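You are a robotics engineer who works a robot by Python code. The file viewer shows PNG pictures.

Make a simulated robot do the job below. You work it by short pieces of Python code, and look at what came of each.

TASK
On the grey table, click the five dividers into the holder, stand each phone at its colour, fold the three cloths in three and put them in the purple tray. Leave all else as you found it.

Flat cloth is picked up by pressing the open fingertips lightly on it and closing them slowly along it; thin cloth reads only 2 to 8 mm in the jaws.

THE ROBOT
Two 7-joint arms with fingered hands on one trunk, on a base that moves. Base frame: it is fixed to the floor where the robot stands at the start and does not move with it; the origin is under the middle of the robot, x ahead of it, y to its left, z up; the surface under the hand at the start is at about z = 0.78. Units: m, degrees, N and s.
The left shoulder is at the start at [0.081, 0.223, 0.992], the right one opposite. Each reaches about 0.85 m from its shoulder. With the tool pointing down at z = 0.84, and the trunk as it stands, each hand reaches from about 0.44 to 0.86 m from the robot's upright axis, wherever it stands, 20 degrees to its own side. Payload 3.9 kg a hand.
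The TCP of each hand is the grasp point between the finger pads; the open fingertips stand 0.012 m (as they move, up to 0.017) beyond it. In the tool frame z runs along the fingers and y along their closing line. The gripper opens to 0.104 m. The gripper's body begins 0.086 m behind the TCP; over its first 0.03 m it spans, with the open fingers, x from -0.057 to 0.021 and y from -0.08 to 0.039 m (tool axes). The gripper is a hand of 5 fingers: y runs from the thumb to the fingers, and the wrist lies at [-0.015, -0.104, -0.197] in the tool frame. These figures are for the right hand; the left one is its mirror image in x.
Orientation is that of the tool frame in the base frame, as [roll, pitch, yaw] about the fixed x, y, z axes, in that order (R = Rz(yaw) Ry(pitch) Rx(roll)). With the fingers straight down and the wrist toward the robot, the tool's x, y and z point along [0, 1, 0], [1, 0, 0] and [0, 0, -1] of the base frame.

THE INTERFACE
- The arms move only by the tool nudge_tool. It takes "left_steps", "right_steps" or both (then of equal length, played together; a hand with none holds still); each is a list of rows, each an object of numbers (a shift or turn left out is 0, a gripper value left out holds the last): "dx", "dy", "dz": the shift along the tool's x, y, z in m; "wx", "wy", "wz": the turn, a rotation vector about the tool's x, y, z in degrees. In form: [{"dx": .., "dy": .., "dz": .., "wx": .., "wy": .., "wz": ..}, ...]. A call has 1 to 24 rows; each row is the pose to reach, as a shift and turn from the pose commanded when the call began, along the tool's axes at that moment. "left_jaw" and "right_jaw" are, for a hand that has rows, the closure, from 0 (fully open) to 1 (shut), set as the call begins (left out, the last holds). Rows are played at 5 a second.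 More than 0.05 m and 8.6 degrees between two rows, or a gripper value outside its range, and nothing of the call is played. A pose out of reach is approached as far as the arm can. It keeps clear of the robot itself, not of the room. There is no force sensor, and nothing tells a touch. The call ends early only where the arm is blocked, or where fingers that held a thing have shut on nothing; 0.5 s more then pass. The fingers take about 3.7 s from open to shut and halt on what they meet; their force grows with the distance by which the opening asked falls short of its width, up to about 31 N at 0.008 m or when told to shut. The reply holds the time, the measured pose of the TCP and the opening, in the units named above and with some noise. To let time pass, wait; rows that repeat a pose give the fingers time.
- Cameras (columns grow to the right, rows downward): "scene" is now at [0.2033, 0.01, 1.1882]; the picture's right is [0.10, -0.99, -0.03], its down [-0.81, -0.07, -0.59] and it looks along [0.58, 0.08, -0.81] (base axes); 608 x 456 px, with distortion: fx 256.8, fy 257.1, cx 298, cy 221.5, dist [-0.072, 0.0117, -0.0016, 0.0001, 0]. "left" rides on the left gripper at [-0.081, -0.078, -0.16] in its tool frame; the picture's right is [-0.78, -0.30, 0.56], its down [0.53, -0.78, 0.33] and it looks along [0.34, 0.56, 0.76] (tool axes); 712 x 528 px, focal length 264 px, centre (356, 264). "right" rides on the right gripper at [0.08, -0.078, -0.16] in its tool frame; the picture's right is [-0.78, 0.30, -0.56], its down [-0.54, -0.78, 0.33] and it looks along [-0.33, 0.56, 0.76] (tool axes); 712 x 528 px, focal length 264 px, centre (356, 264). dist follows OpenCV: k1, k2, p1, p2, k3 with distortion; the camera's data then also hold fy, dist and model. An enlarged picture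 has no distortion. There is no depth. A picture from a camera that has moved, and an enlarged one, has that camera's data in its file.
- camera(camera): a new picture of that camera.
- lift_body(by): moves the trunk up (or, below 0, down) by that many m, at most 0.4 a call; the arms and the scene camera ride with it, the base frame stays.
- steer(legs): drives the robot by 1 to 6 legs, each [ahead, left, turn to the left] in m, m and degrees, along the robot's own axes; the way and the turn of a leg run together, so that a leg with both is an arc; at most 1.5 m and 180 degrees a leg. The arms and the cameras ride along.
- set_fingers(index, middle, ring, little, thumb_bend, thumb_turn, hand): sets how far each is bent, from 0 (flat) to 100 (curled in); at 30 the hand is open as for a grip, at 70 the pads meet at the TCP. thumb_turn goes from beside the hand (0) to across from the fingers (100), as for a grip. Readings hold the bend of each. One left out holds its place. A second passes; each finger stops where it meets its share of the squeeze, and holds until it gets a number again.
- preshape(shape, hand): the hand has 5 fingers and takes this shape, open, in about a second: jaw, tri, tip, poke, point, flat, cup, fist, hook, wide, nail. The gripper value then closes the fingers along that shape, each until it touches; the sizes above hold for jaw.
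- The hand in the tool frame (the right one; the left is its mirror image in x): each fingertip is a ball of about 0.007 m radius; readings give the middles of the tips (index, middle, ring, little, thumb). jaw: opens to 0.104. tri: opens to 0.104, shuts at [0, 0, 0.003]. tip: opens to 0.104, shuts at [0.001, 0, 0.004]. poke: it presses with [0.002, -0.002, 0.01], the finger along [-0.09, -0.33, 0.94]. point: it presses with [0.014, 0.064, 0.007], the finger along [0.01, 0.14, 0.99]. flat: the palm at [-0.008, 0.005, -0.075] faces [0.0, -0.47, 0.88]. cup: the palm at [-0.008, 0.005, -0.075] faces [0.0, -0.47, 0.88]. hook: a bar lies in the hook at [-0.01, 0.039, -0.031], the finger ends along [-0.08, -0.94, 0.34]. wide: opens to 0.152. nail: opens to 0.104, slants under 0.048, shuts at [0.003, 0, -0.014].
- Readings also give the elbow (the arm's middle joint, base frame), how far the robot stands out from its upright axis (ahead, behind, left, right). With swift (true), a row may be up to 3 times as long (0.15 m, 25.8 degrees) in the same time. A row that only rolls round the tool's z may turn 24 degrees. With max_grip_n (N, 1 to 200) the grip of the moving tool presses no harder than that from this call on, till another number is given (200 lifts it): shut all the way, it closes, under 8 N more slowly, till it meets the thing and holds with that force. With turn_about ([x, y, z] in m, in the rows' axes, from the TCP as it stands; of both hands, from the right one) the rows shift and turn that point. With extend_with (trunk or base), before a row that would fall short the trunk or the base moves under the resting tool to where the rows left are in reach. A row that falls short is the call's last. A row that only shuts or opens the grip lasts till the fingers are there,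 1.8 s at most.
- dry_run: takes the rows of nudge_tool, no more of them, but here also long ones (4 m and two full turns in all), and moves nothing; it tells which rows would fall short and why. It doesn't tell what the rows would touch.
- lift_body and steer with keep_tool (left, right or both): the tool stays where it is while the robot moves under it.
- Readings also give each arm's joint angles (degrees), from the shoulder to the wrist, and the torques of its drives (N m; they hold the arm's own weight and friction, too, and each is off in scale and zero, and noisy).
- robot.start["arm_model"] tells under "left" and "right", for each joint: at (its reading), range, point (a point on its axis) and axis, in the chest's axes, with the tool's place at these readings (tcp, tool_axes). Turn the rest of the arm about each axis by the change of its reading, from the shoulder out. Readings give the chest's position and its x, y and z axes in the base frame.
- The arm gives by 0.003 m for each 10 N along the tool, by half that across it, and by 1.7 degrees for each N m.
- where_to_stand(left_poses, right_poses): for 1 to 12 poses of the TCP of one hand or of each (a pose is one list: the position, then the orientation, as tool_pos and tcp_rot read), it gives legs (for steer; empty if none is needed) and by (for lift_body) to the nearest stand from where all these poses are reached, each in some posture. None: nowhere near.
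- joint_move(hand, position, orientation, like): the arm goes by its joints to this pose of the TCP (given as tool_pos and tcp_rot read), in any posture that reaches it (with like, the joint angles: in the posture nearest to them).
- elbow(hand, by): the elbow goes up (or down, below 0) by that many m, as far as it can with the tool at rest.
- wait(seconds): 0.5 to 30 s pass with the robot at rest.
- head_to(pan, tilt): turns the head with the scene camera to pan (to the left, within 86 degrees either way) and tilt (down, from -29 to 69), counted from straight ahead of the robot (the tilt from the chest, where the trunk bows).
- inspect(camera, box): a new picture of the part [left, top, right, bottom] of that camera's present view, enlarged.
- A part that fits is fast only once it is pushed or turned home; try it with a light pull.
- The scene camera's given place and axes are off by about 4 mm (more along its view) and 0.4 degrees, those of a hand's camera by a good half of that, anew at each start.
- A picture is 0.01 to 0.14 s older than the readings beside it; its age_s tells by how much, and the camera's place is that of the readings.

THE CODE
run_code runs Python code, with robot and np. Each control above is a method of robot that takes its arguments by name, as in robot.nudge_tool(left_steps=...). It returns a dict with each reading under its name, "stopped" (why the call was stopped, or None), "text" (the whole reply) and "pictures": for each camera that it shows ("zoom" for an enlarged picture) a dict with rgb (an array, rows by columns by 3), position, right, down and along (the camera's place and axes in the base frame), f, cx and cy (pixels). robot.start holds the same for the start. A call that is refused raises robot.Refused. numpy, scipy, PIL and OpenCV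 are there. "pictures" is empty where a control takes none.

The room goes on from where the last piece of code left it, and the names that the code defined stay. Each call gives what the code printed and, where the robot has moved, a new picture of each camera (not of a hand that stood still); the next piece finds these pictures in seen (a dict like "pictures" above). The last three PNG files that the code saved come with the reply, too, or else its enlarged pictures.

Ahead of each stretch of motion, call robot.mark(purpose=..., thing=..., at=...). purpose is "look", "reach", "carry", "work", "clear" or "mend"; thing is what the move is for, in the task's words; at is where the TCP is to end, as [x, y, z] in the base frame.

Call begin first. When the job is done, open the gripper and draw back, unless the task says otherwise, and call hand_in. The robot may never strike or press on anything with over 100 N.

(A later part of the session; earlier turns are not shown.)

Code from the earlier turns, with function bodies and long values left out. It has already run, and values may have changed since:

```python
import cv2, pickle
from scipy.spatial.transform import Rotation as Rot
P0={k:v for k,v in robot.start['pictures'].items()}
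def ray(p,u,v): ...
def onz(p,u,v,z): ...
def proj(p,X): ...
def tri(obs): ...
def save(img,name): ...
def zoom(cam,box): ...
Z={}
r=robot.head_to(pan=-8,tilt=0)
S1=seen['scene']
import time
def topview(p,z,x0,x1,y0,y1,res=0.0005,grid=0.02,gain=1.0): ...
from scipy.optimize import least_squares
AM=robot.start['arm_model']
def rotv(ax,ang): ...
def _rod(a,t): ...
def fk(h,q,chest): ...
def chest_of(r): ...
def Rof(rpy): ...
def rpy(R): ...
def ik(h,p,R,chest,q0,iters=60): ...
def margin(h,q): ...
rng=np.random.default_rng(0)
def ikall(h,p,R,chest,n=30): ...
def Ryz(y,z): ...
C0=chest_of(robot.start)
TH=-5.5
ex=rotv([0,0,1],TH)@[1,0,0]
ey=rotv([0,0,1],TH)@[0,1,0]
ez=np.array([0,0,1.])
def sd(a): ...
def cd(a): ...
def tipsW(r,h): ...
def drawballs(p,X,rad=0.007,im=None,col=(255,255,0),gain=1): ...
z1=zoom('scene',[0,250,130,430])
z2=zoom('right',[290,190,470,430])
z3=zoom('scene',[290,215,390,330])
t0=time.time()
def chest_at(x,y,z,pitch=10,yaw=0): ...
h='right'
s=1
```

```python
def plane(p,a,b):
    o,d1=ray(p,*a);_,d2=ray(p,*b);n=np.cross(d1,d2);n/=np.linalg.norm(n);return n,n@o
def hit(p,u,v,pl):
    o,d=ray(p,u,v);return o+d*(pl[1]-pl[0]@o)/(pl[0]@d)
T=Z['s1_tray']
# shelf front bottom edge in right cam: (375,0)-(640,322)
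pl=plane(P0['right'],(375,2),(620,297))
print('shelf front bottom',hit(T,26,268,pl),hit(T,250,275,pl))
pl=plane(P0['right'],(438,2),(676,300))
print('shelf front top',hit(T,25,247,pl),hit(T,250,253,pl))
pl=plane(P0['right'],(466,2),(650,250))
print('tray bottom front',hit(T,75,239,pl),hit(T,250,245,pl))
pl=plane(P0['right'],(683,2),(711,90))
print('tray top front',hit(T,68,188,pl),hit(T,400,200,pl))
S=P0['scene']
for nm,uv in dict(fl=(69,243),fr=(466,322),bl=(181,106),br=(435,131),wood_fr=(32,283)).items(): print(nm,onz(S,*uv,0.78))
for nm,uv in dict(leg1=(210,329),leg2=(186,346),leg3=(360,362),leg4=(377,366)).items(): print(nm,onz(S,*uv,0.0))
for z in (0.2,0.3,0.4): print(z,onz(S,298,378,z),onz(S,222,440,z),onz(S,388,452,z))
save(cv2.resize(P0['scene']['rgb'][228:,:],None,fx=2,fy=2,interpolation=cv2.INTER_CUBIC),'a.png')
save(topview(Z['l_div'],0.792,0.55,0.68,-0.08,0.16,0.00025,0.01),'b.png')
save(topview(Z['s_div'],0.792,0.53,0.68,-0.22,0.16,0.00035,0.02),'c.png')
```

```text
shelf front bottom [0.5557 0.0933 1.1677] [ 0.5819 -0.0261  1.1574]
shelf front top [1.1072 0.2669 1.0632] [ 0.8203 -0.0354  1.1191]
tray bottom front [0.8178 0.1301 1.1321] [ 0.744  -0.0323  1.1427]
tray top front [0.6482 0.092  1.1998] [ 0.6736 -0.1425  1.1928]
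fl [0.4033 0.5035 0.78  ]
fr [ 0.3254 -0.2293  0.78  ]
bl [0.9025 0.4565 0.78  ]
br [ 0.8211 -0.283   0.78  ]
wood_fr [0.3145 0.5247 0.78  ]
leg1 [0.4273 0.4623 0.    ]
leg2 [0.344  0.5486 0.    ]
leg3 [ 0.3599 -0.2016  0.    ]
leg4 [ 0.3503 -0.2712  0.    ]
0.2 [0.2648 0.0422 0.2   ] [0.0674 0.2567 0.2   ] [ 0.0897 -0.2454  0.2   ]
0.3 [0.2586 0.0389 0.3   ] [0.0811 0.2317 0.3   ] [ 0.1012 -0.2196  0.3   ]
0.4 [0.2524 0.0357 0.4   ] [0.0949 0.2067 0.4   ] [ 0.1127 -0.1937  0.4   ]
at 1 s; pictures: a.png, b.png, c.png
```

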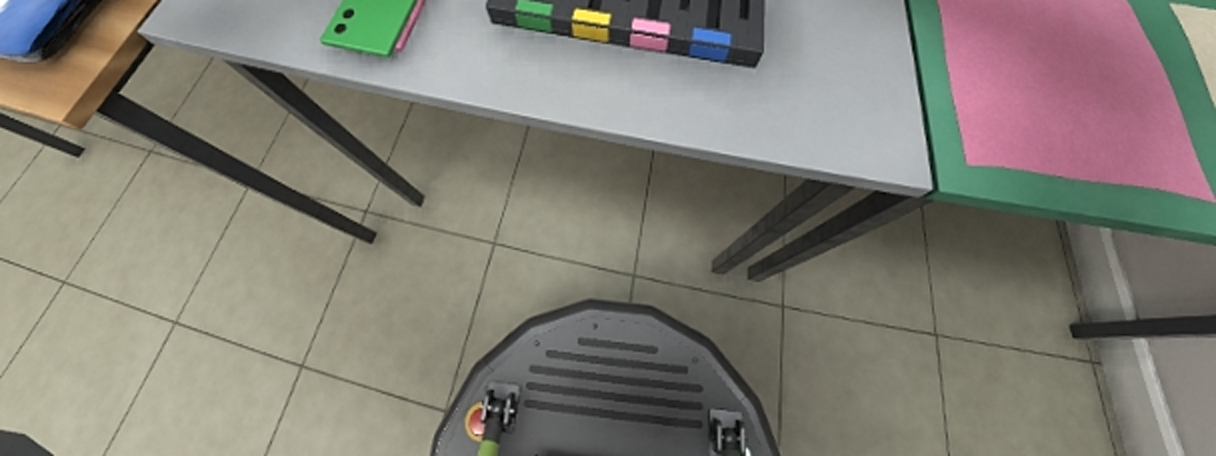

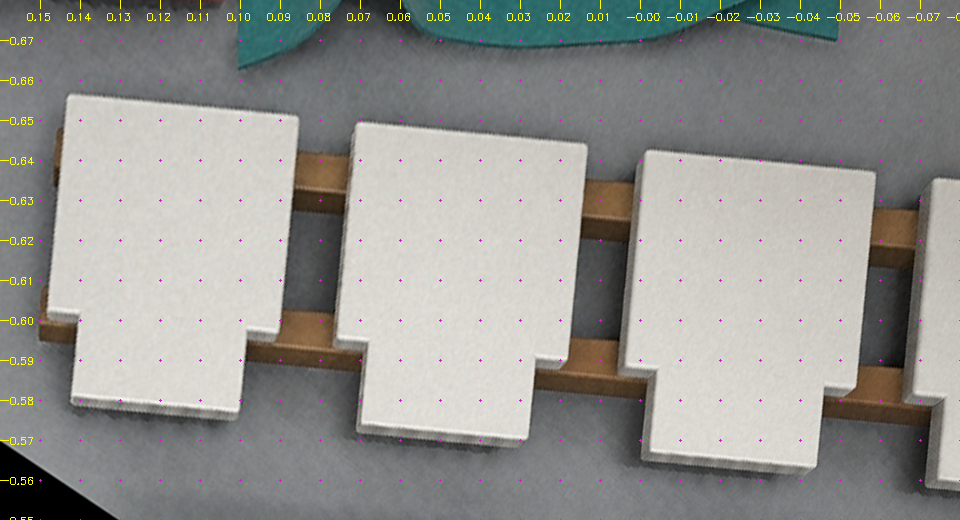

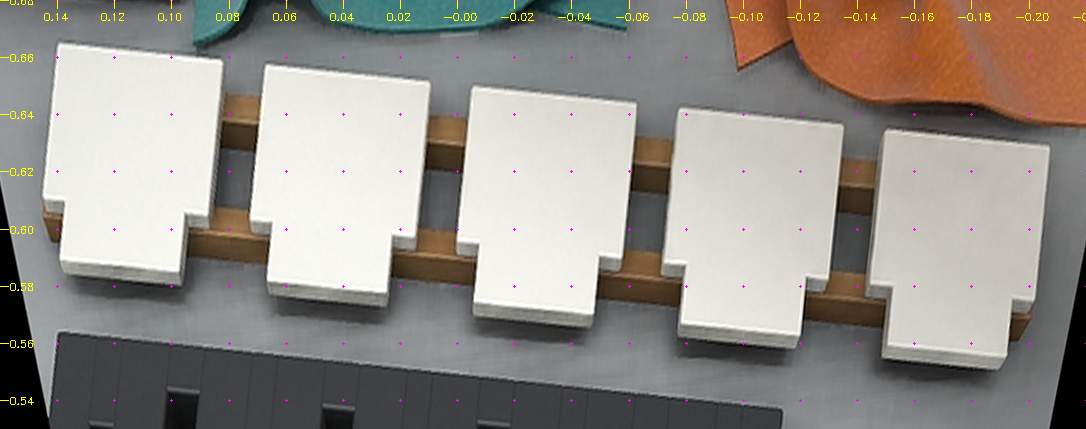

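```python
h='right';s=1
def bestq(h,p,R,C,n=14):
    o=ikall(h,p,R,C,n)
    if not o: return None
    q=o[0]
    # improve margin by random null-space walk
    for i in range(12):
        q2,ok=ik(h,np.array(p),R,C,q+rng.normal(0,12,7),20)
        if ok and margin(h,q2)>margin(h,q): q=q2
    return q
t0=time.time()
a=30
Rp=Ryz(-s*ey,-cd(a)*ez-sd(a)*ex); Ri=Ryz(ex,s*cd(a)*ey-sd(a)*ez)
for cz in (1.0,1.1,1.2):
  for bx,by,yaw in ((0.1,0.3,0),(0.13,0.28,15),(0.1,0.3,20),(0.13,0.2,25),(0.1,0.3,35)):
      C=chest_at(bx+0.045*cd(yaw),by+0.045*sd(yaw),cz,10,yaw);row=[]
      for nm,p,R in(('pick1',[0.63,0.115,0.79],Rp),('pick5',[0.60,-0.175,0.79],Rp),('ins1',[0.49,0.125,0.85],Ri),('ins5',[0.47,-0.08,0.85],Ri)):
        q=bestq(h,p,R,C); row.append((round(margin(h,q)),np.round(q).astype(int).tolist()) if q is not None else None)
      print(cz,bx,by,yaw,row)
print(time.time()-t0)
print(robot.where_to_stand(right_poses=[[0.63,0.115,0.79,*rpy(Rp)],[0.60,-0.175,0.79,*rpy(Rp)],[0.49,0.125,0.85,*rpy(Ri)],[0.47,-0.08,0.85,*rpy(Ri)]])['text'])
```

```text
1.0 0.1 0.3 0 [(7, [120, 5, -140, 62, -56, 108, -58]), (12, [78, -11, 56, 71, -104, -97, 27]), None, (28, [-8, 41, 54, 116, 106, -85, 25])]
1.0 0.13 0.28 15 [(9, [127, 31, -138, 89, 121, -106, 141]), (21, [70, -2, 60, 94, -101, -94, 12]), None, (16, [-21, 25, 85, 121, -69, 97, -156])]
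1.0 0.1 0.3 20 [(6, [128, 40, -141, 88, -64, 108, -43]), (31, [119, 8, 115, 87, 15, 54, -132]), None, (14, [-16, 133, -91, 113, 69, 99, 79])]
1.0 0.13 0.2 25 [(9, [128, 36, -138, 93, 125, -106, 150]), (16, [112, -7, 107, 106, -147, -55, 38]), None, (11, [-24, 134, -96, 133, 68, 103, 60])]
1.0 0.1 0.3 35 [(14, [-26, 133, 1, 101, -57, 94, -47]), (46, [90, 23, 89, 91, -118, -67, 13]), None, (16, [17, 127, -128, 104, 61, 99, 82])]
1.1 0.1 0.3 0 [(11, [106, 5, -135, 57, 115, -104, 125]), (15, [107, 42, -131, 66, -93, 100, -74]), (8, [-13, 87, -16, 136, -28, -9, 161]), (11, [158, 57, 136, 109, 64, 62, 84])]
1.1 0.13 0.28 15 [(13, [110, 32, -131, 85, -69, 102, -36]), (22, [-44, 125, 6, 90, 99, -84, 116]), None, (28, [7, 119, -90, 114, 61, 71, 74])]
1.1 0.1 0.3 20 [(5, [116, -17, 142, 83, 13, 69, -95]), (28, [95, 5, 107, 83, -136, -57, 38]), (4, [7, -13, 74, 140, -105, 110, -167]), (30, [-36, 21, 74, 107, 114, -81, -1])]
1.1 0.13 0.2 25 [(15, [111, 36, -132, 89, 116, -100, 152]), (23, [110, 0, 124, 101, 25, 44, -125]), None, (18, [42, 126, -122, 126, 55, 58, 69])]
1.1 0.1 0.3 35 [(20, [-46, 127, 13, 96, -65, 88, -42]), (45, [82, 22, 101, 87, -115, -61, 22]), (7, [-55, 121, -61, 137, -89, -106, -135]), (24, [-40, 9, 91, 98, 117, -91, -6])]
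1.2 0.1 0.3 0 [(14, [91, 2, -132, 41, -74, 101, -58]), (21, [58, -2, 46, 53, -80, -94, 50]), (22, [-12, 62, -19, 122, -103, 8, -145]), (47, [31, 93, -79, 97, 32, 42, 98])]
1.2 0.13 0.28 15 [(18, [96, 29, -129, 74, -76, 96, -38]), (24, [92, 1, 123, 79, 34, 47, -124]), (14, [-51, 41, 15, 130, 107, -11, -6]), (42, [14, 101, -95, 102, -119, -66, -110])]
1.2 0.1 0.3 20 [(5, [51, -18, 47, 73, 96, 110, -119]), (24, [88, 72, -120, 72, 77, -91, 111]), (19, [60, 96, -126, 125, -94, -44, -142]), (42, [16, 101, -101, 95, 63, 73, 74])]
1.2 0.13 0.2 25 [(20, [95, 33, -127, 78, -72, 95, -30]), (22, [91, -1, 123, 91, -137, -46, 52]), (9, [-54, 42, 4, 135, -62, -9, 159]), (28, [141, 80, 119, 113, 79, 84, 51])]
1.2 0.1 0.3 35 [(17, [97, -6, 130, 86, 33, 59, -106]), (43, [64, 21, 104, 77, -102, -64, 30]), (21, [-2, 96, -91, 123, -92, -77, -138]), (12, [-50, 90, -67, 86, 83, 103, 69])]
5.955312967300415
legs: [[0.15, 0.3, 0.0], [0.0, 0.0, 15.0]]
by: 0.1
at 1 s; pictures: scene
```

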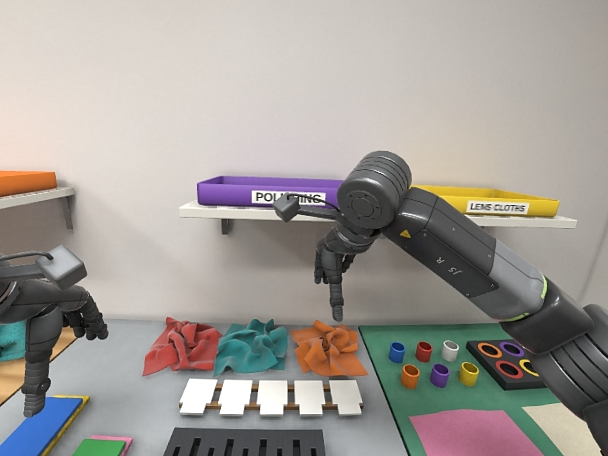

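```python
def bestnear(h,p,R,C,q0,n=25):
    q,ok=ik(h,np.array(p),R,C,q0,80)
    if not ok: return None
    for i in range(n):
        q2,ok=ik(h,np.array(p),R,C,q+rng.normal(0,8,7),20)
        if ok and margin(h,q2)>margin(h,q): q=q2
    return q
a=24
Rp=Ryz(-ey,-cd(a)*ez-sd(a)*ex); Ri=Ryz(-ex,-cd(a)*ey-sd(a)*ez)
qL=np.array(robot.start['left_joint angles'])
for cz in (1.0,1.1):
  for bx,by,yaw in ((0,0,0),(0.08,0,-5),(0.08,0.1,-5),(0.08,0.1,-20),(0.1,0.15,-30),(0.1,0.2,-15),(0.1,0.3,-25)):
      C=chest_at(bx+0.045*cd(yaw),by+0.045*sd(yaw),cz,14,yaw);row=[];q0=qL
      for nm,p,R in(('pick1',[0.63,0.115,0.79],Rp),('pick5',[0.60,-0.175,0.79],Rp),('ins1',[0.49,0.125,0.85],Ri),('ins5',[0.47,-0.08,0.85],Ri)):
        q=bestnear('left',p,R,C,q0); row.append((round(margin('left',q)),np.round(q).astype(int).tolist()) if q is not None else None)
        if q is not None:q0=q
      print(cz,bx,by,yaw,row)
```

```text
1.0 0 0 0 [None, None, None, None]
1.0 0.08 0 -5 [(29, [104, 35, -95, 65, 135, -86, -57]), (19, [101, -4, -89, 43, 129, -77, -41]), (16, [68, 56, -50, 99, 145, -99, -156]), (34, [71, 28, -54, 101, 129, -81, -138])]
1.0 0.08 0.1 -5 [(32, [101, 23, -89, 61, 131, -83, -49]), None, (25, [70, 43, -52, 101, 138, -90, -147]), (36, [75, 13, -59, 90, 123, -76, -136])]
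1.0 0.08 0.1 -20 [(36, [97, 50, -84, 80, 128, -79, -42]), (28, [101, 5, -89, 47, 127, -70, -34]), (26, [43, 59, -22, 113, 138, -89, -144]), (38, [70, 34, -53, 106, 124, -69, -132])]
1.0 0.1 0.15 -30 [(41, [90, 62, -75, 93, 123, -74, -32]), (39, [101, 16, -90, 58, 125, -63, -25]), (20, [26, 74, -12, 124, 144, -73, -149]), (31, [63, 38, -46, 113, 116, -64, -124])]
1.0 0.1 0.2 -15 [(40, [97, 29, -83, 73, 124, -75, -34]), None, (33, [61, 40, -41, 111, 127, -80, -134]), (37, [82, 14, -69, 90, 126, -60, -135])]
1.0 0.1 0.3 -25 [(44, [96, 30, -81, 72, 120, -71, -27]), None, (33, [69, 44, -55, 111, 128, -64, -134]), (35, [87, 12, -74, 81, 129, -53, -136])]
1.1 0 0 0 [None, None, (3, [97, 37, -107, 65, 160, -98, 169]), None]
1.1 0.08 0 -5 [(33, [93, 33, -94, 59, 131, -82, -64]), (16, [91, -7, -92, 34, 127, -73, -51]), (10, [50, 48, -37, 94, 129, -104, -162]), (26, [54, 22, -46, 95, 114, -89, -146])]
1.1 0.08 0.1 -5 [(37, [91, 21, -90, 55, 127, -78, -57]), None, (18, [53, 36, -42, 95, 123, -96, -154]), (28, [57, 7, -49, 84, 106, -86, -144])]
1.1 0.08 0.1 -20 [(41, [84, 47, -82, 76, 122, -74, -49]), (25, [92, 2, -92, 39, 128, -65, -43]), (20, [29, 49, -16, 107, 124, -95, -152]), (33, [48, 24, -38, 100, 107, -82, -139])]
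1.1 0.1 0.15 -30 [(46, [74, 59, -70, 89, 117, -69, -40]), (36, [91, 13, -90, 52, 122, -58, -33]), (18, [13, 59, -9, 118, 128, -80, -154]), (37, [42, 27, -33, 107, 102, -76, -134])]
1.1 0.1 0.2 -15 [(45, [87, 27, -84, 68, 119, -70, -42]), None, (28, [45, 34, -36, 105, 115, -87, -144]), (31, [62, 8, -57, 84, 108, -71, -141])]
1.1 0.1 0.3 -25 [(49, [85, 28, -80, 67, 115, -66, -35]), None, (34, [43, 29, -32, 105, 107, -81, -138]), (30, [67, 7, -60, 75, 110, -62, -142])]
at 1 s; pictures: none, as the robot has not moved
```

```python
print(tri([(P0['right'],583,121),(T,377,240)]),tri([(P0['right'],662,75),(T,378,212)]))
zr=zoom('right',[460,0,712,330]);save(zr['rgb'],'a.png')
Z['r_tray']=zr
print({a:b for a,b in zr.items() if a!='rgb'})
print({a:b for a,b in S1.items() if a!='rgb'})
# wall plane from table back edge
wl=(ex,ex@onz(P0['scene'],181,106,0.78)); print(wl, ex@onz(P0['scene'],435,131,0.78), ex@onz(P0['scene'],69,243,0.78))
print('bracket foot',hit(T,138,310,wl),'tray back top',hit(T,125,170,wl))
save(cv2.resize(S1['rgb'][130:260,160:608],None,fx=2.5,fy=2.5,interpolation=cv2.INTER_CUBIC),'b.png')
```

```text
(array([ 0.6766, -0.1276,  1.1607]), [0.0006, 0.0006]) (array([ 0.6697, -0.1249,  1.1841]), [0.0001, 0.0001])
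{'position': array([ 0.5291, -0.0428,  1.1725]), 'right': array([ 0.2973, -0.776 ,  0.5563]), 'down': array([-0.7769, -0.5353, -0.3315]), 'along': array([ 0.555 , -0.3336, -0.762 ]), 'f': 422.9, 'cx': 142.4, 'cy': 422.4, 'age_s': 0.053}
{'position': array([ 0.2239, -0.0118,  1.2488]), 'right': array([-0.134 , -0.9903,  0.0356]), 'down': array([-0.2541, -0.0004, -0.9672]), 'along': array([ 0.9578, -0.1387, -0.2516]), 'f': 256.8, 'cx': 298.0, 'cy': 221.5, 'fy': 257.1, 'dist': array([-0.072 ,  0.0117, -0.0016,  0.0001,  0.    ]), 'model': 'radial', 'age_s': 0.02}
(array([ 0.9954, -0.0958,  0.    ]), np.float64(0.8545841144518525)) 0.8444200799316647 0.3531596815108256
bracket foot [0.8664 0.0816 1.0458] tray back top [0.8671 0.0893 1.1938]
at 1 s; pictures: a.png, b.png
```

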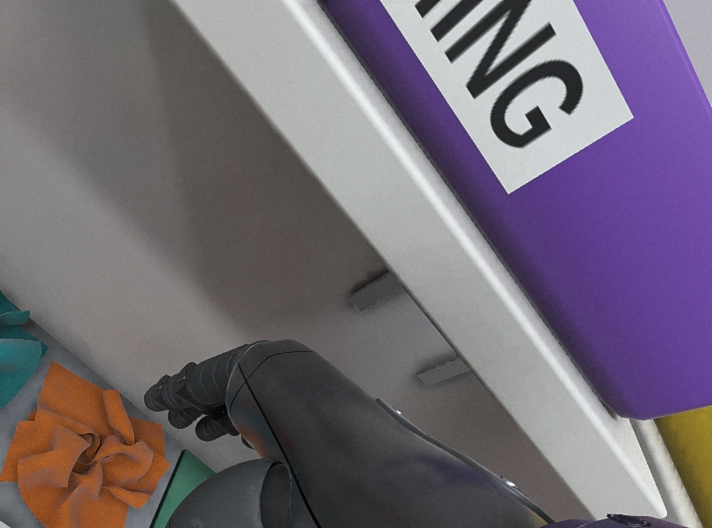

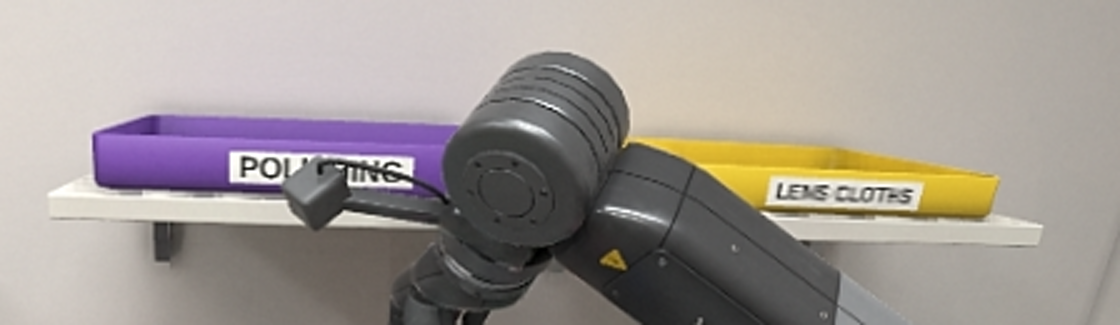

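```python
from scipy.spatial.transform import Slerp
LOG=[]
ST={'r':r}
CMD={}
def meas(h,r=None):
    r=r or ST['r']; return np.array(r[h+'_tool_pos'],float),Rof(r[h+'_tcp_rot'])
def sync(*hs):
    for h in hs or ('left','right'): CMD[h]=meas(h)
def upd(r):
    ST['r']=r;LOG.append({k:v for k,v in r.items() if k not in('pictures','text')}); 
    if r.get('stopped'): print('STOPPED:',r['stopped'])
    return r
def show(*hs):
    r=ST['r']
    for h in hs or ('left','right'):
        p,R=meas(h);c=CMD[h]
        print(h,'t',r['t'],'pos',p,'err_mm',np.round((p-c[0])*1e3,1),'rot_err',np.round(Rot.from_matrix(R@c[1].T).as_rotvec(degrees=True),1),'w',r[h+'_gripper_width'],'q',r[h+'_joint angles'],'bend',r[h+'_bend'])
def rows_of(base,poses):
    p0,R0=base;out=[]
    for p,R in poses:
        d=R0.T@(np.array(p)-p0);w=Rot.from_matrix(R0.T@R).as_rotvec(degrees=True)
        out.append(dict(dx=float(d[0]),dy=float(d[1]),dz=float(d[2]),wx=float(w[0]),wy=float(w[1]),wz=float(w[2])))
    return out
def dense(start,wps,v=0.04,w=7.5,blend=0.0):
    """densely sampled path with a 'rows' clock; corners rounded by blend (rows)"""
    pts=[start]+list(wps);T_=[0]
    for (a,Ra),(b,Rb) in zip(pts,pts[1:]):
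        T_.append(T_[-1]+max(np.linalg.norm(np.array(b)-a)/v,np.degrees(Rot.from_matrix(Ra.T@Rb).magnitude())/w,1e-4))
    T_=np.array(T_);ts=np.linspace(0,T_[-1],400)
    P=np.stack([np.interp(ts,T_,[p[0][i] for p in pts]) for i in range(3)],1)
    Q=Slerp(T_,Rot.from_matrix([p[1] for p in pts]))(ts).as_quat()
    for i in range(1,len(Q)):
        if Q[i]@Q[i-1]<0:Q[i]*=-1
    if blend>0 and len(pts)>2:
        k=int(min(blend/(ts[1]-ts[0]),150))
        if k>1:
            def sm(A):
                B=np.r_[2*A[0]-A[k:0:-1],A,2*A[-1]-A[-2:-k-2:-1]];ker=np.ones(2*k+1)/(2*k+1)
                return np.stack([np.convolve(B[:,i],ker,'valid') for i in range(A.shape[1])],1)
            P=sm(P);Q=sm(Q)
    return ts,P,Q
def sample(D,n=None,ease=True):
    ts,P,Q=D;T_=ts[-1]
    ramp=[0.45,0.8] if (ease and T_>2.5) else []
    if n is None: n=max(1,int(np.ceil(T_+ (2*(len(ramp)-sum(ramp))))))
    wts=np.ones(n)
    if n>=5:
        for i,x in enumerate(ramp): wts[i]=x;wts[-1-i]=x
    u=np.cumsum(wts)/wts.sum()*T_
    return [(np.array([np.interp(t,ts,P[:,i]) for i in range(3)]),Rot.from_quat([np.interp(t,ts,Q[:,i]) for i in range(4)]).as_matrix()) for t in u]
def plan(left=None,right=None,v=0.04,w=7.5,blend=0.8,n=None):
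    Ds={h:dense(CMD[h],x,v,w,blend) for h,x in(('left',left),('right',right)) if x is not None}
    n=n or max(len(sample(D)) for D in Ds.values())
    return {h:sample(D,n) for h,D in Ds.items()}
def play(pl,jaw={},grip=None,**kw):
    n=len(next(iter(pl.values())));i=0;r=None
    nch=int(np.ceil(n/24));sz=int(np.ceil(n/nch))
    while i<n:
        a={h+'_steps':rows_of(CMD[h],x[i:i+sz]) for h,x in pl.items()}
        if i==0:
            a.update({h+'_jaw':float(j) for h,j in jaw.items()})
            if grip is not None:a['max_grip_n']=grip
        r=upd(robot.nudge_tool(**a,**kw))
        for h,x in pl.items(): CMD[h]=x[min(i+sz,n)-1]
        if r.get('stopped'):
            print(r['text'][:600]);sync(*pl.keys());break
        i+=sz
    return r
def go(left=None,right=None,v=0.04,w=7.5,blend=0.8,n=None,jaw={},grip=None,**kw):
    return play(plan(left,right,v,w,blend,n),jaw,grip,**kw)
def dry(pl):
    n=len(next(iter(pl.values())));idx=np.unique(np.round(np.linspace(0,n-1,min(n,24))).astype(int))
    r=robot.dry_run(**{h+'_steps':rows_of(CMD[h],[x[i] for i in idx]) for h,x in pl.items()})
    print('dry',n,'rows:',r['text'][:700]);return r
def mark(purpose,thing,at): robot.mark(purpose=purpose,thing=thing,at=[round(float(x),4) for x in at])
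sync()
mark('reach','first divider',[0.63,0.115,0.79])
r=upd(robot.preshape(shape='tip',hand='left'))
print(r['left_fingertips'],r['left_bend'],r['left_gripper_width'])
z1=zoom('scene',[0,250,130,430]);z2=zoom('left',[240,190,440,440])
save(drawballs(z1,tipsW(r,'left'),gain=1.5),'a.png');save(drawballs(z2,tipsW(r,'left'),gain=1.5),'b.png')
```

```text
[[0.0005, 0.0577, 0.0022], [0.0093, -0.0039, -0.042], [0.0253, -0.0068, -0.0503], [0.0361, -0.0082, -0.0553], [-0.0001, -0.0592, 0.002]] [31.0, 90.0, 93.0, 92.0, 33.0, 97.0] 0.0978
at 3 s; pictures: scene, left, a.png, b.png
```

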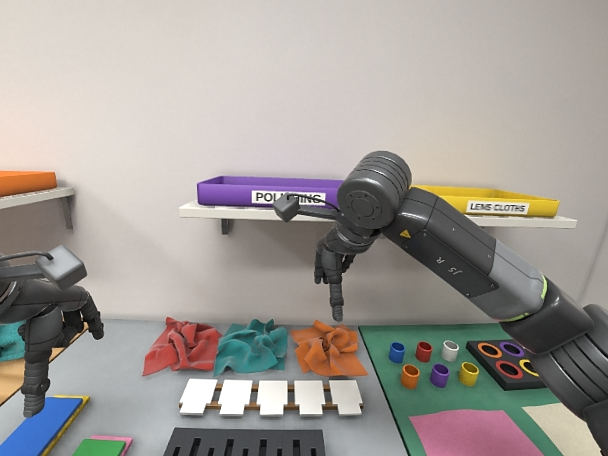

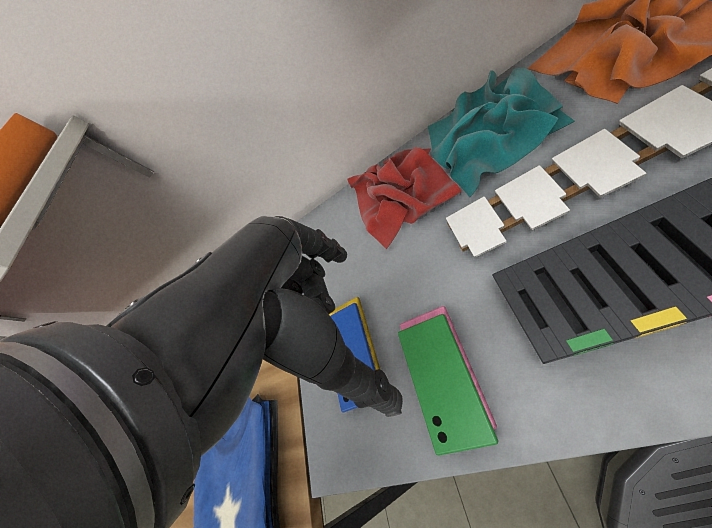

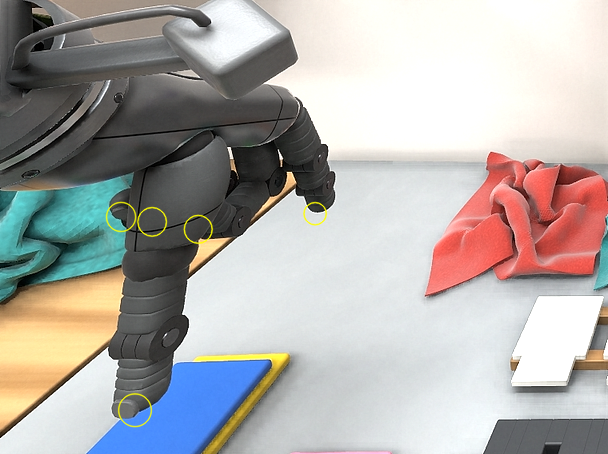

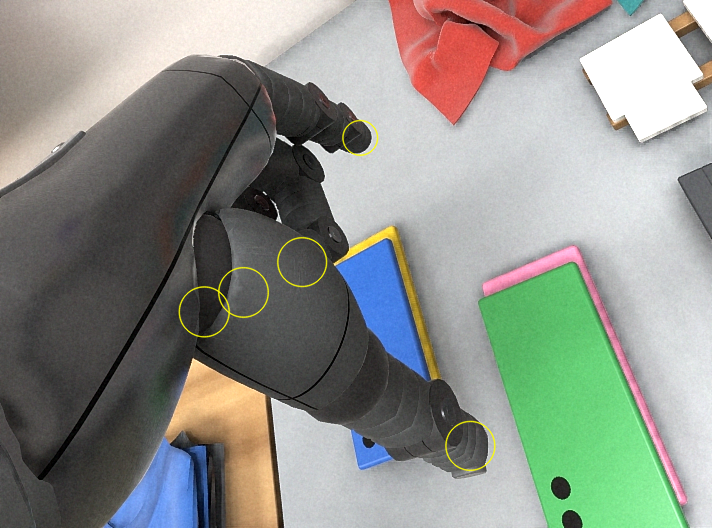

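```python
CAMT={'right':(np.array([0.08,-0.078,-0.16]),np.array([[-0.78,0.30,-0.56],[-0.54,-0.78,0.33],[-0.33,0.56,0.76]])),
      'left':(np.array([-0.081,-0.078,-0.16]),np.array([[-0.78,-0.30,0.56],[0.53,-0.78,0.33],[0.34,0.56,0.76]]))}
def vcam(h,p,R):
    o,A=CAMT[h];return dict(position=np.array(p)+R@o,right=R@A[0],down=R@A[1],along=R@A[2],f=264.3,cx=356,cy=264)
RN=Ryz(ex,-ez)
def Rz(a):return rotv([0,0,1],a)
keys=np.array([[0.487,0.126,0.81],[0.487,0.126,0.89],[0.468,-0.083,0.81],[0.468,-0.083,0.89],[0.62,0.115,0.79],[0.59,-0.175,0.79]])
for p,yw in (((0.42,-0.19,0.95),60),((0.42,-0.19,0.93),30),((0.44,-0.2,0.92),10),((0.45,-0.18,0.92),45)):
    c=vcam('right',p,Rz(yw)@RN);print(p,yw,c['position'],np.round(proj(c,keys)).tolist())
STAND=(np.array([0.08,0.10,0]),-20)
def to_now(p,R,stand=STAND):
    b=ST['r']['robot x, y, heading'];Q=Rz(b[2]-stand[1])
    return np.array([b[0],b[1],0])+Q@(np.array(p)-stand[0]),Q@R
A_=24
Rp=Ryz(-ey,-cd(A_)*ez-sd(A_)*ex); Ri=Ryz(-ex,-cd(A_)*ey-sd(A_)*ez)
Lp=to_now([0.625,0.115,0.88],Rp);Rw=to_now([0.44,-0.2,0.92],Rz(15)@RN)
print(Lp[0],Rw[0])
pl=plan(left=[Lp],right=[Rw]);dry(pl);
```

```text
(0.42, -0.19, 0.95) 60 [ 0.3096 -0.207   1.11  ] [[297.0, 126.0], [320.0, 84.0], [307.0, 249.0], [337.0, 222.0], [358.0, 159.0], [382.0, 309.0]]
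(0.42, -0.19, 0.93) 30 [ 0.3158 -0.1495  1.09  ] [[169.0, 77.0], [170.0, 2.0], [265.0, 233.0], [291.0, 197.0], [264.0, 92.0], [363.0, 255.0]]
(0.44, -0.2, 0.92) 10 [ 0.356  -0.1264  1.08  ] [[-15.0, 64.0], [-87.0, -64.0], [209.0, 244.0], [224.0, 203.0], [141.0, 54.0], [326.0, 230.0]]
(0.45, -0.18, 0.92) 45 [ 0.3389 -0.1679  1.08  ] [[224.0, 90.0], [239.0, 25.0], [274.0, 245.0], [303.0, 210.0], [310.0, 119.0], [372.0, 290.0]]
[0.5052 0.2043 0.88  ] [ 0.4403 -0.1552  0.92  ]
dry 12 rows: every row is in reach
left fingertips at the last pose, as now bent (base frame): [[0.518, 0.148, 0.88], [0.53, 0.214, 0.921], [0.546, 0.223, 0.922], [0.558, 0.227, 0.923], [0.488, 0.262, 0.88]]
right fingertips at the last pose, as now bent (base frame): [[0.487, -0.122, 0.918], [0.496, -0.136, 0.917], [0.504, -0.151, 0.921], [0.51, -0.165, 0.94], [0.388, -0.185, 0.919]]
at 5 s; pictures: scene
```

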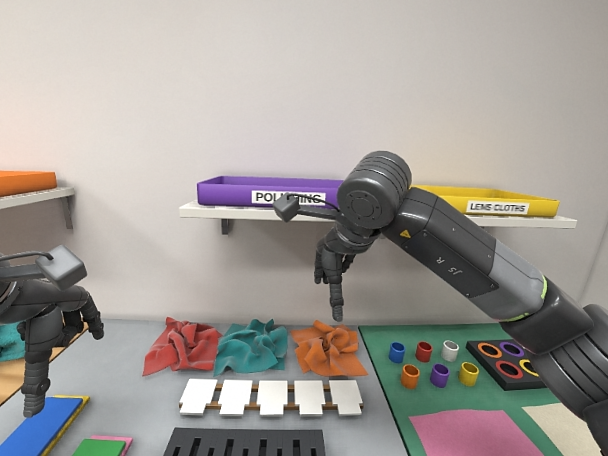

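```python
Rw=to_now([0.44,-0.19,0.93],Rz(35)@RN)
mark('reach','first divider',[0.625,0.115,0.88])
go(left=[Lp],right=[Rw],jaw={'left':0.41},v=0.03,w=7)
show()
VIEWS={}
def snap(tag,cams=('scene','left','right')):
    for c in cams: VIEWS[tag,c]=robot.camera(camera=c)['pictures'][c]
snap('pre')
b=ST['r']['robot x, y, heading'];th=STAND[1]-b[2]
d=Rz(-b[2]-th/2)@(STAND[0]-[b[0],b[1],0])/np.sinc(np.radians(th/2)/np.pi)
print(d,th)
r=upd(robot.steer(legs=[[float(d[0]),float(d[1]),float(th)]]))
r=upd(robot.head_to(pan=5,tilt=42))
sync();show();print(r['robot x, y, heading'],r['chest position'],r['left_fingertips'])
```

```text
left t 8.5 pos [0.5043 0.2043 0.8811] err_mm [-0.9  0.   1.1] rot_err [ 0.1 -0.3  0.1] w 0.0602 q [94.5, 48.8, -62.2, 82.7, 121.1, -92.6, -28.5] bend [46.0, 93.0, 95.0, 96.0, 48.0, 100.0]
right t 8.5 pos [ 0.4356 -0.1459  0.9307] err_mm [-1.3 -0.   0.7] rot_err [-0.2 -0.2 -0.1] w 0.1037 q [94.7, 53.4, -48.4, 125.4, -88.8, 86.4, -159.1] bend [30.0, 30.0, 30.0, 30.0, 30.0, 97.0]
[0.0634 0.1111 0.    ] -20.2
left t 11.9 pos [0.6251 0.1144 0.8816] err_mm [0. 0. 0.] rot_err [0. 0. 0.] w 0.0602 q [94.5, 48.8, -62.2, 82.6, 121.2, -92.7, -28.4] bend [46.0, 93.0, 95.0, 96.0, 48.0, 100.0]
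right t 11.9 pos [ 0.4396 -0.1908  0.9307] err_mm [0. 0. 0.] rot_err [0. 0. 0.] w 0.1037 q [94.7, 53.5, -48.4, 125.3, -88.8, 86.3, -159.2] bend [30.0, 30.0, 30.0, 30.0, 30.0, 97.0]
[0.0823, 0.0965, -20.4] [0.1234, 0.0825, 1.0016] [[0.0, 0.0382, 0.004], [0.0088, -0.0041, -0.0466], [0.0245, -0.007, -0.0558], [0.0369, -0.0091, -0.0624], [0.0001, -0.0388, 0.0027]]
at 12 s; pictures: scene, right, left
```

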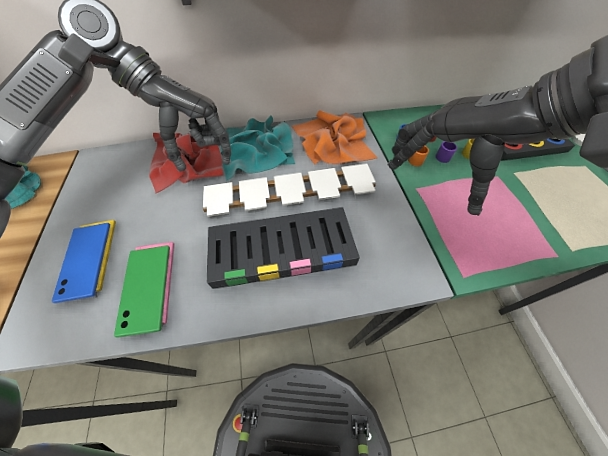

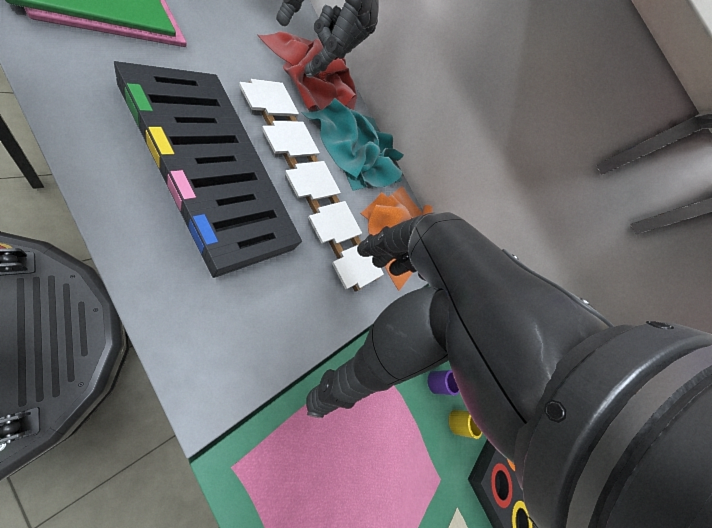

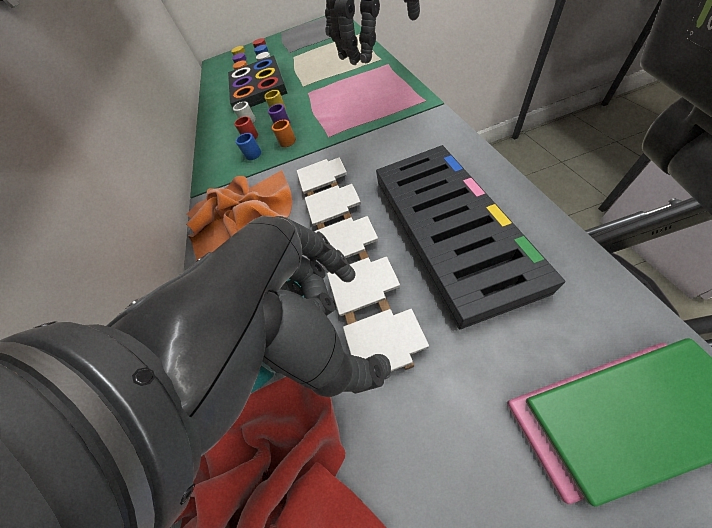

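```python
def zoom_at(cam,pts,pad=8,p=None):
    p=p or robot.camera(camera=cam)['pictures'][cam]
    uv=proj(p,pts);H,W=p['rgb'].shape[:2]
    b=[max(0,uv[:,0].min()-pad),max(0,uv[:,1].min()-pad),min(W,uv[:,0].max()+pad),min(H,uv[:,1].max()+pad)]
    return zoom(cam,[int(x) for x in b])
HB=np.array([[0.541,0.138,0.81],[0.439,0.148,0.81],[0.517,-0.104,0.81],[0.415,-0.095,0.78],[0.439,0.148,0.78]])
DB=np.array([[0.657,0.145,0.79],[0.578,0.15,0.79],[0.62,-0.205,0.79],[0.545,-0.195,0.79]])
for c in ('scene','left','right'):
    Z['2'+c+'_hold']=zoom_at(c,HB);Z['2'+c+'_div']=zoom_at(c,DB)
save(Z['2left_hold']['rgb'],'a.png');save(Z['2left_div']['rgb'],'b.png');save(Z['2right_hold']['rgb'],'c.png')
```

```text
at 12 s; pictures: a.png, b.png, c.png
```

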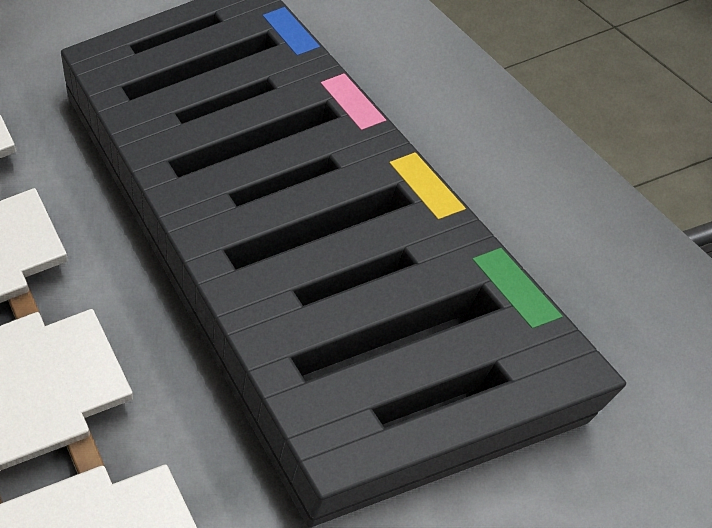

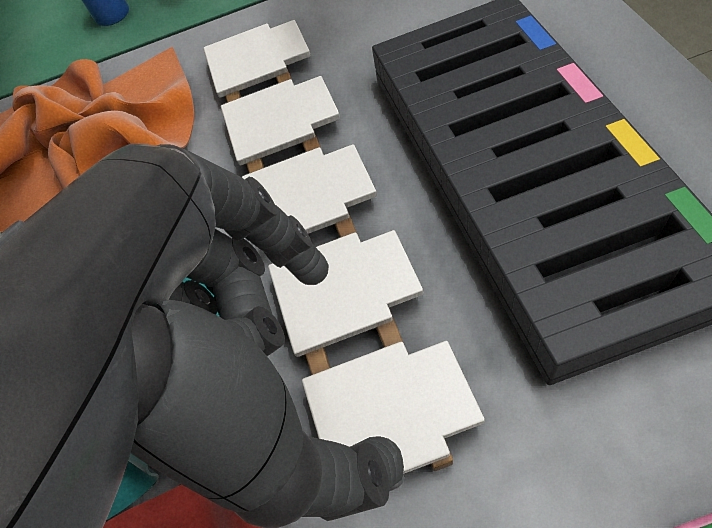

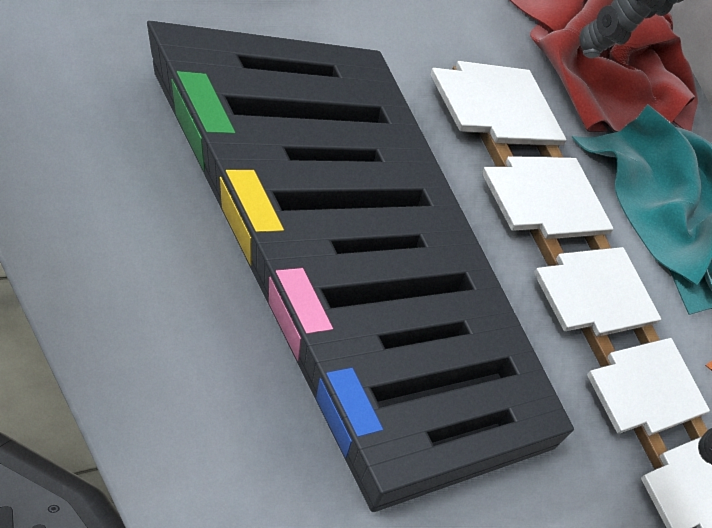

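```python
from scipy.ndimage import map_coordinates, gaussian_filter
CAL={c:np.zeros(6) for c in('scene','left','right')}
def fixcam(p,c6,base=None):
    A=np.stack([p['right'],p['down'],p['along']],1);U,_,Vt=np.linalg.svd(A);A=U@Vt
    pos=np.array(p['position'])+A@c6[:3];A=A@Rot.from_rotvec(c6[3:]).as_matrix()
    if base is not None:
        Q=Rot.from_rotvec([0,0,base[2]]).as_matrix();c=np.array([0.5,0,0]);pos=Q@(pos-c)+c+[base[0],base[1],0];A=Q@A
    q=dict(p);q.update(position=pos,right=A[:,0],down=A[:,1],along=A[:,2]);return q
def chan(p,kind):
    key='_'+kind;cache=p.setdefault('_c',{})
    if key not in cache:
        I=p['rgb'].astype(float)
        if kind=='chroma': C=I.max(2)-I.min(2)
        elif kind=='white': C=I.min(2)
        else: C=I.mean(2)
        cache[key]=gaussian_filter(C,0.7)
    return cache[key]
def find_edge(p,q,X,Tn,Nin,kind,rng_m,thr=6,sign=1):
    """X 3D points, Tn tangent, Nin inward dir; bright inside (sign=1). returns ok, uv of edge, image normal"""
    uv=proj(q,X);t=proj(q,X+1e-4*Tn)-uv;t/=np.linalg.norm(t,axis=1)[:,None];n=np.stack([-t[:,1],t[:,0]],1)
    n*=np.sign(((proj(q,X+1e-4*Nin)-uv)*n).sum(1))[:,None]
    dep=(X-q['position'])@q['along'];rp=np.clip(rng_m*q['f']/np.maximum(dep,0.02),2,40)
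    s=np.linspace(-1,1,81)[None]*rp[:,None];C=chan(p,kind)
    pr=0
    for o in(-1,0,1): pr=pr+map_coordinates(C,[uv[:,1:]+s*n[:,1:]+o*t[:,1:],uv[:,:1]+s*n[:,:1]+o*t[:,:1]],order=1,mode='nearest')/3
    g=sign*np.gradient(pr,axis=1)/(s[:,1]-s[:,0])[:,None];k=g.argmax(1);gm=g.max(1)
    W=np.clip(g-0.5*gm[:,None],0,None)*(abs(s-s[np.arange(len(k)),k][:,None])<3)
    so=(W*s).sum(1)/np.maximum(W.sum(1),1e-9)
    H,Wd=C.shape;e=uv+so[:,None]*n
    ok=(gm>thr)&(k>2)&(k<78)&(e[:,0]>3)&(e[:,0]<Wd-4)&(e[:,1]>3)&(e[:,1]<H-4)&(dep>0.03)
    return ok,e,n,dep
def poly_samples(poly,ns):
    """CCW polygon (2D) -> points, tangents, inward normals; ns samples per edge"""
    P=[];T_=[];N=[]
    for i,k in enumerate(ns):
        a=np.array(poly[i]);b=np.array(poly[(i+1)%len(poly)]);t=(b-a)/np.linalg.norm(b-a)
        for u in np.linspace(0.15,0.85,k) if k>1 else [0.5]*k: P.append(a+u*(b-a));T_.append(t);N.append([-t[1],t[0]])
    return np.array(P),np.array(T_),np.array(N)
def place(S,x,y,th,z):
    Q=Rot.from_rotvec([0,0,th]).as_matrix();f=lambda A:np.c_[A,np.zeros(len(A))]@Q.T
    return f(S[0])+[x,y,z],f(S[1]),f(S[2])
def divpoly(W,Wt,Lb,Lt): # origin far edge middle; tab toward -x
    return [(0,-W/2),(0,W/2),(-Lb,W/2),(-Lb,Wt/2),(-Lb-Lt,Wt/2),(-Lb-Lt,-Wt/2),(-Lb,-Wt/2),(-Lb,-W/2)]
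def model(m):
    hx,hy,ht,hz,pitch,lw,l0,l1=m[:8];out=[]
    for i in range(4):
        yc=(1.5-i)*pitch
        out.append(place(poly_samples([(l1,yc-lw/2),(l1,yc+lw/2),(l0,yc+lw/2),(l0,yc-lw/2)],[6,3,0,3]),hx,hy,ht,hz))
    dz,W,Wt,Lb,Lt=m[8:13];S=poly_samples(divpoly(W,Wt,Lb,Lt),[8,8,1,3,6,3,1,8])
    for i in range(5): out.append(place(S,*m[13+3*i:16+3*i],dz))
    return [np.concatenate([o[k] for o in out]) for k in range(3)]
m0=np.r_[0.478,0.0215,np.radians(-5.6),0.809,0.0515,0.032,-0.050,-0.039, 0.792,0.058,0.042,0.054,0.022]
for i in range(5): m0=np.r_[m0,(np.array([0.6535,0.114,0])-0.0725*i*ey)[:2],np.radians(-5.5)]
views=[(Z[k],c,0) for k,c in [('s_hold','scene'),('s_div','scene'),('s1_cloth','scene'),('r_hold','right'),('r_div','right'),('l_hold','left'),('l_div','left')]]
views+=[(VIEWS['pre',c],c,0) for c in('left','right')]+[(Z['2'+c+s_],c,1) for c in('scene','left','right') for s_ in('_hold','_div')]
grp=[0,0,1,2,2,3,3,4,5,6,6,7,7,8,8]
nm=len(m0);cams=['scene','left','right']
x=np.r_[m0,np.zeros(18),np.zeros(3),np.zeros(9*3)]
sig=np.r_[[0.02,0.02,0.1,0.02,0.005,0.005,1e-4,0.01,0.02,0.005,0.005,0.005,0.005],[0.02,0.02,0.1]*5,[0.003]*3,[0.005]*3,([0.0018]*3+[0.003]*3)*2,0.002,0.002,0.004,[0.0004]*27]
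x00=x.copy()
def camof(x,i):
    p,c,b=views[i];j=cams.index(c);q=fixcam(p,x[nm+6*j:nm+6*j+6],None if b else x[nm+18:nm+21])
    q['position']=q['position']+x[nm+21+3*grp[i]:nm+24+3*grp[i]];return q
for rg in (0.007,0.004,0.002,0.0012):
    X,Tn,N=model(x[:nm]);obs=[];isl=np.arange(len(X))<48
    for i,(p,c,b) in enumerate(views):
        q=camof(x,i);ok1,e1,n,dep=find_edge(p,q,X,Tn,N,'chroma',rg,4);ok2,e2,_,_=find_edge(p,q,X,Tn,N,'white',rg,7)
        hid=((q['position']-X)*N).sum(1)>0.0
        ok=np.where(isl,ok1,ok2&hid);e=np.where(isl[:,None],e1,e2);obs.append((ok,e[ok],n[ok],dep[ok]))
    def res(x):
        X=model(x[:nm])[0];R_=[]
        for i,(ok,e,n,dep) in enumerate(obs):
            if ok.any(): q=camof(x,i);R_.append(((proj(q,X[ok])-e)*n).sum(1)*dep/q['f']/0.0004)
        R_=np.concatenate(R_);R_=np.sign(R_)*np.sqrt(np.log1p(R_**2))
        return np.r_[R_,(x-x00)/sig]
    sol=least_squares(res,x,x_scale=sig,max_nfev=25);x=sol.x
    print(rg,[int(o[0].sum()) for o in obs],np.median(abs(sol.fun[:-len(x)]))*0.4,'mm')
sdv=np.sqrt(np.diag(np.linalg.inv(sol.jac.T@sol.jac)))
print('holder',x[:8],np.degrees(x[2]),sdv[:4]);print('div',x[8:13],sdv[8]);print(x[13:28].reshape(5,3)*[1,1,57.3])
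print(x[nm:nm+18].reshape(3,6));print(x[nm+18:nm+21]);print(x[nm+21:].reshape(-1,3))
```

```text
0.007 [61, 128, 60, 90, 103, 77, 81, 113, 125, 71, 114, 80, 168, 133, 138] 0.047869268938503275 mm
0.004 [65, 140, 106, 90, 103, 77, 82, 115, 118, 73, 122, 86, 172, 133, 133] 0.044786179796056806 mm
0.002 [65, 140, 106, 90, 103, 77, 82, 114, 118, 73, 122, 86, 167, 133, 132] 0.04465778516798981 mm
0.0012 [65, 140, 106, 90, 103, 77, 82, 114, 118, 73, 122, 86, 167, 133, 132] 0.04469098788588274 mm
holder [ 0.4779  0.019  -0.1005  0.8111  0.0519  0.0321 -0.05   -0.0391] -5.755871752103688 [0.0089 0.001  0.001  0.0009]
div [0.7968 0.0577 0.0418 0.0541 0.0204] 0.0009470800482233193
[[ 0.6508  0.111  -5.5533]
 [ 0.6439  0.0395 -5.5186]
 [ 0.6369 -0.032  -5.512 ]
 [ 0.63   -0.1036 -5.5418]
 [ 0.6231 -0.175  -5.4818]]
[[-0.0024  0.005  -0.0025  0.0013  0.0013 -0.0045]
 [ 0.001  -0.0009 -0.0019  0.0011  0.0037  0.0002]
 [ 0.0004  0.001   0.0019 -0.0007 -0.0023 -0.0016]]
[ 0.0001 -0.0001 -0.0001]
[[-0.     -0.0002  0.0001]
 [ 0.0002  0.0003 -0.0002]
 [-0.0001 -0.0003 -0.0001]
 [ 0.0002 -0.0001  0.0002]
 [-0.0002  0.0004 -0.0002]
 [-0.     -0.     -0.    ]
 [-0.0001 -0.0001  0.0001]
 [ 0.0001 -0.0002  0.    ]
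 [-0.      0.0003 -0.    ]]
at 12 s; pictures: none, as the robot has not moved
```

```python
for j,c in enumerate(cams): CAL[c]=x[nm+6*j:nm+6*j+6].copy()
XB=x.copy();VB=list(views)
HOLD=dict(c=np.array([x[0],x[1],x[3]]),th=np.degrees(x[2]),pitch=x[4])
DIV=[dict(p=np.array([*x[13+3*i:15+3*i],x[8]]),th=np.degrees(x[15+3*i])) for i in range(5)]
DW,DWt,DLb,DLt=x[9:13]
def planeview(p,O,U,V,ur,vr,res=0.0002,gain=1.0,grid=0.005,lab=2):
    """image right = U, image up = V"""
    us=np.arange(ur[0],ur[1],res);vs=np.arange(vr[1],vr[0],-res)
    VV,UU=np.meshgrid(vs,us,indexing='ij')
    X=np.array(O)+UU.reshape(-1,1)*np.array(U)+VV.reshape(-1,1)*np.array(V)
    uv=proj(p,X).reshape(UU.shape+(2,)).astype(np.float32)
    im=cv2.remap(np.ascontiguousarray(p['rgb']),uv[...,0],uv[...,1],cv2.INTER_CUBIC)
    im=np.clip(im.astype(float)*gain,0,255).astype(np.uint8)
    if grid:
        for a in range(int(np.ceil(ur[0]/grid)),int(np.floor(ur[1]/grid))+1):
            c=int(round((a*grid-ur[0])/res))
            if a%lab==0: cv2.putText(im,f'{a*grid*1000:.0f}',(c-8,10),0,0.33,(255,255,0),1)
            for b in range(int(np.ceil(vr[0]/grid)),int(np.floor(vr[1]/grid))+1):
                rr=int(round((vr[1]-b*grid)/res));cv2.circle(im,(c,rr),1 if (a%lab==0 and b%lab==0) else 0,(255,0,255),-1)
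                if a==int(np.ceil(ur[0]/grid)) and b%lab==0: cv2.putText(im,f'{b*grid*1000:.0f}',(0,rr+4),0,0.33,(255,255,0),1)
    return im
hx=Rz(HOLD['th'])@[1,0,0];hy=Rz(HOLD['th'])@[0,1,0]
a=planeview(camof(x,5),HOLD['c'],-hy,hx,(-0.13,0.0),(-0.06,0.06),0.0002,2)
b=planeview(camof(x,3),HOLD['c'],-hy,hx,(-0.0,0.13),(-0.06,0.06),0.0002,1.7)
save(np.hstack([a,b]),'a.png')
# side view of divider 1 tab end (plane through tab end face), from scene camera and left side from left camera
d=DIV[0];dx_=Rz(d['th'])@[1,0,0];dy_=Rz(d['th'])@[0,1,0]
O=d['p']-dx_*(DLb+DLt)
a=planeview(camof(x,10),O,-dy_,ez,(-0.04,0.04),(-0.025,0.01),0.0001)
O=d['p']+dy_*DW/2
b=planeview(camof(x,12),O,-dx_,ez,(0,0.08),(-0.025,0.01),0.0001)
O=DIV[3]['p']-dy_*DW/2
c=planeview(camof(x,14),O,dx_,ez,(-0.075,0.005),(-0.025,0.01),0.0001)
save(np.vstack([a[:,:800],b[:,:800],c[:,:800]]),'b.png')
# table edge: planes from several cameras
for i in (7,8): save(views[i][0]['rgb'],f'/tmp/v{i}.png')
Rn=fixcam(robot.camera(camera='right')['pictures']['right'],CAL['right']);Sn=fixcam(robot.camera(camera='scene')['pictures']['scene'],CAL['scene']);Ln=fixcam(robot.camera(camera='left')['pictures']['left'],CAL['left'])
print('table corner',tri([(Rn,189,459),(Sn,452.5,295.5),(fixcam(P0['scene'],CAL['scene']),466,322),(Ln,443,104)]))
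print('pink sheet',tri([(Rn,231,467),(Sn,463,277.5),(fixcam(P0['scene'],CAL['scene']),483,310),(Ln,425,103)]))
```

```text
table corner (array([ 0.3217, -0.2305,  0.778 ]), [0.001, 0.002, 0.0006, 0.0026])
pink sheet (array([ 0.3424, -0.2627,  0.7774]), [0.0011, 0.0009, 0.0006, 0.0008])
at 12 s; pictures: b.png, v7.png, v8.png
```

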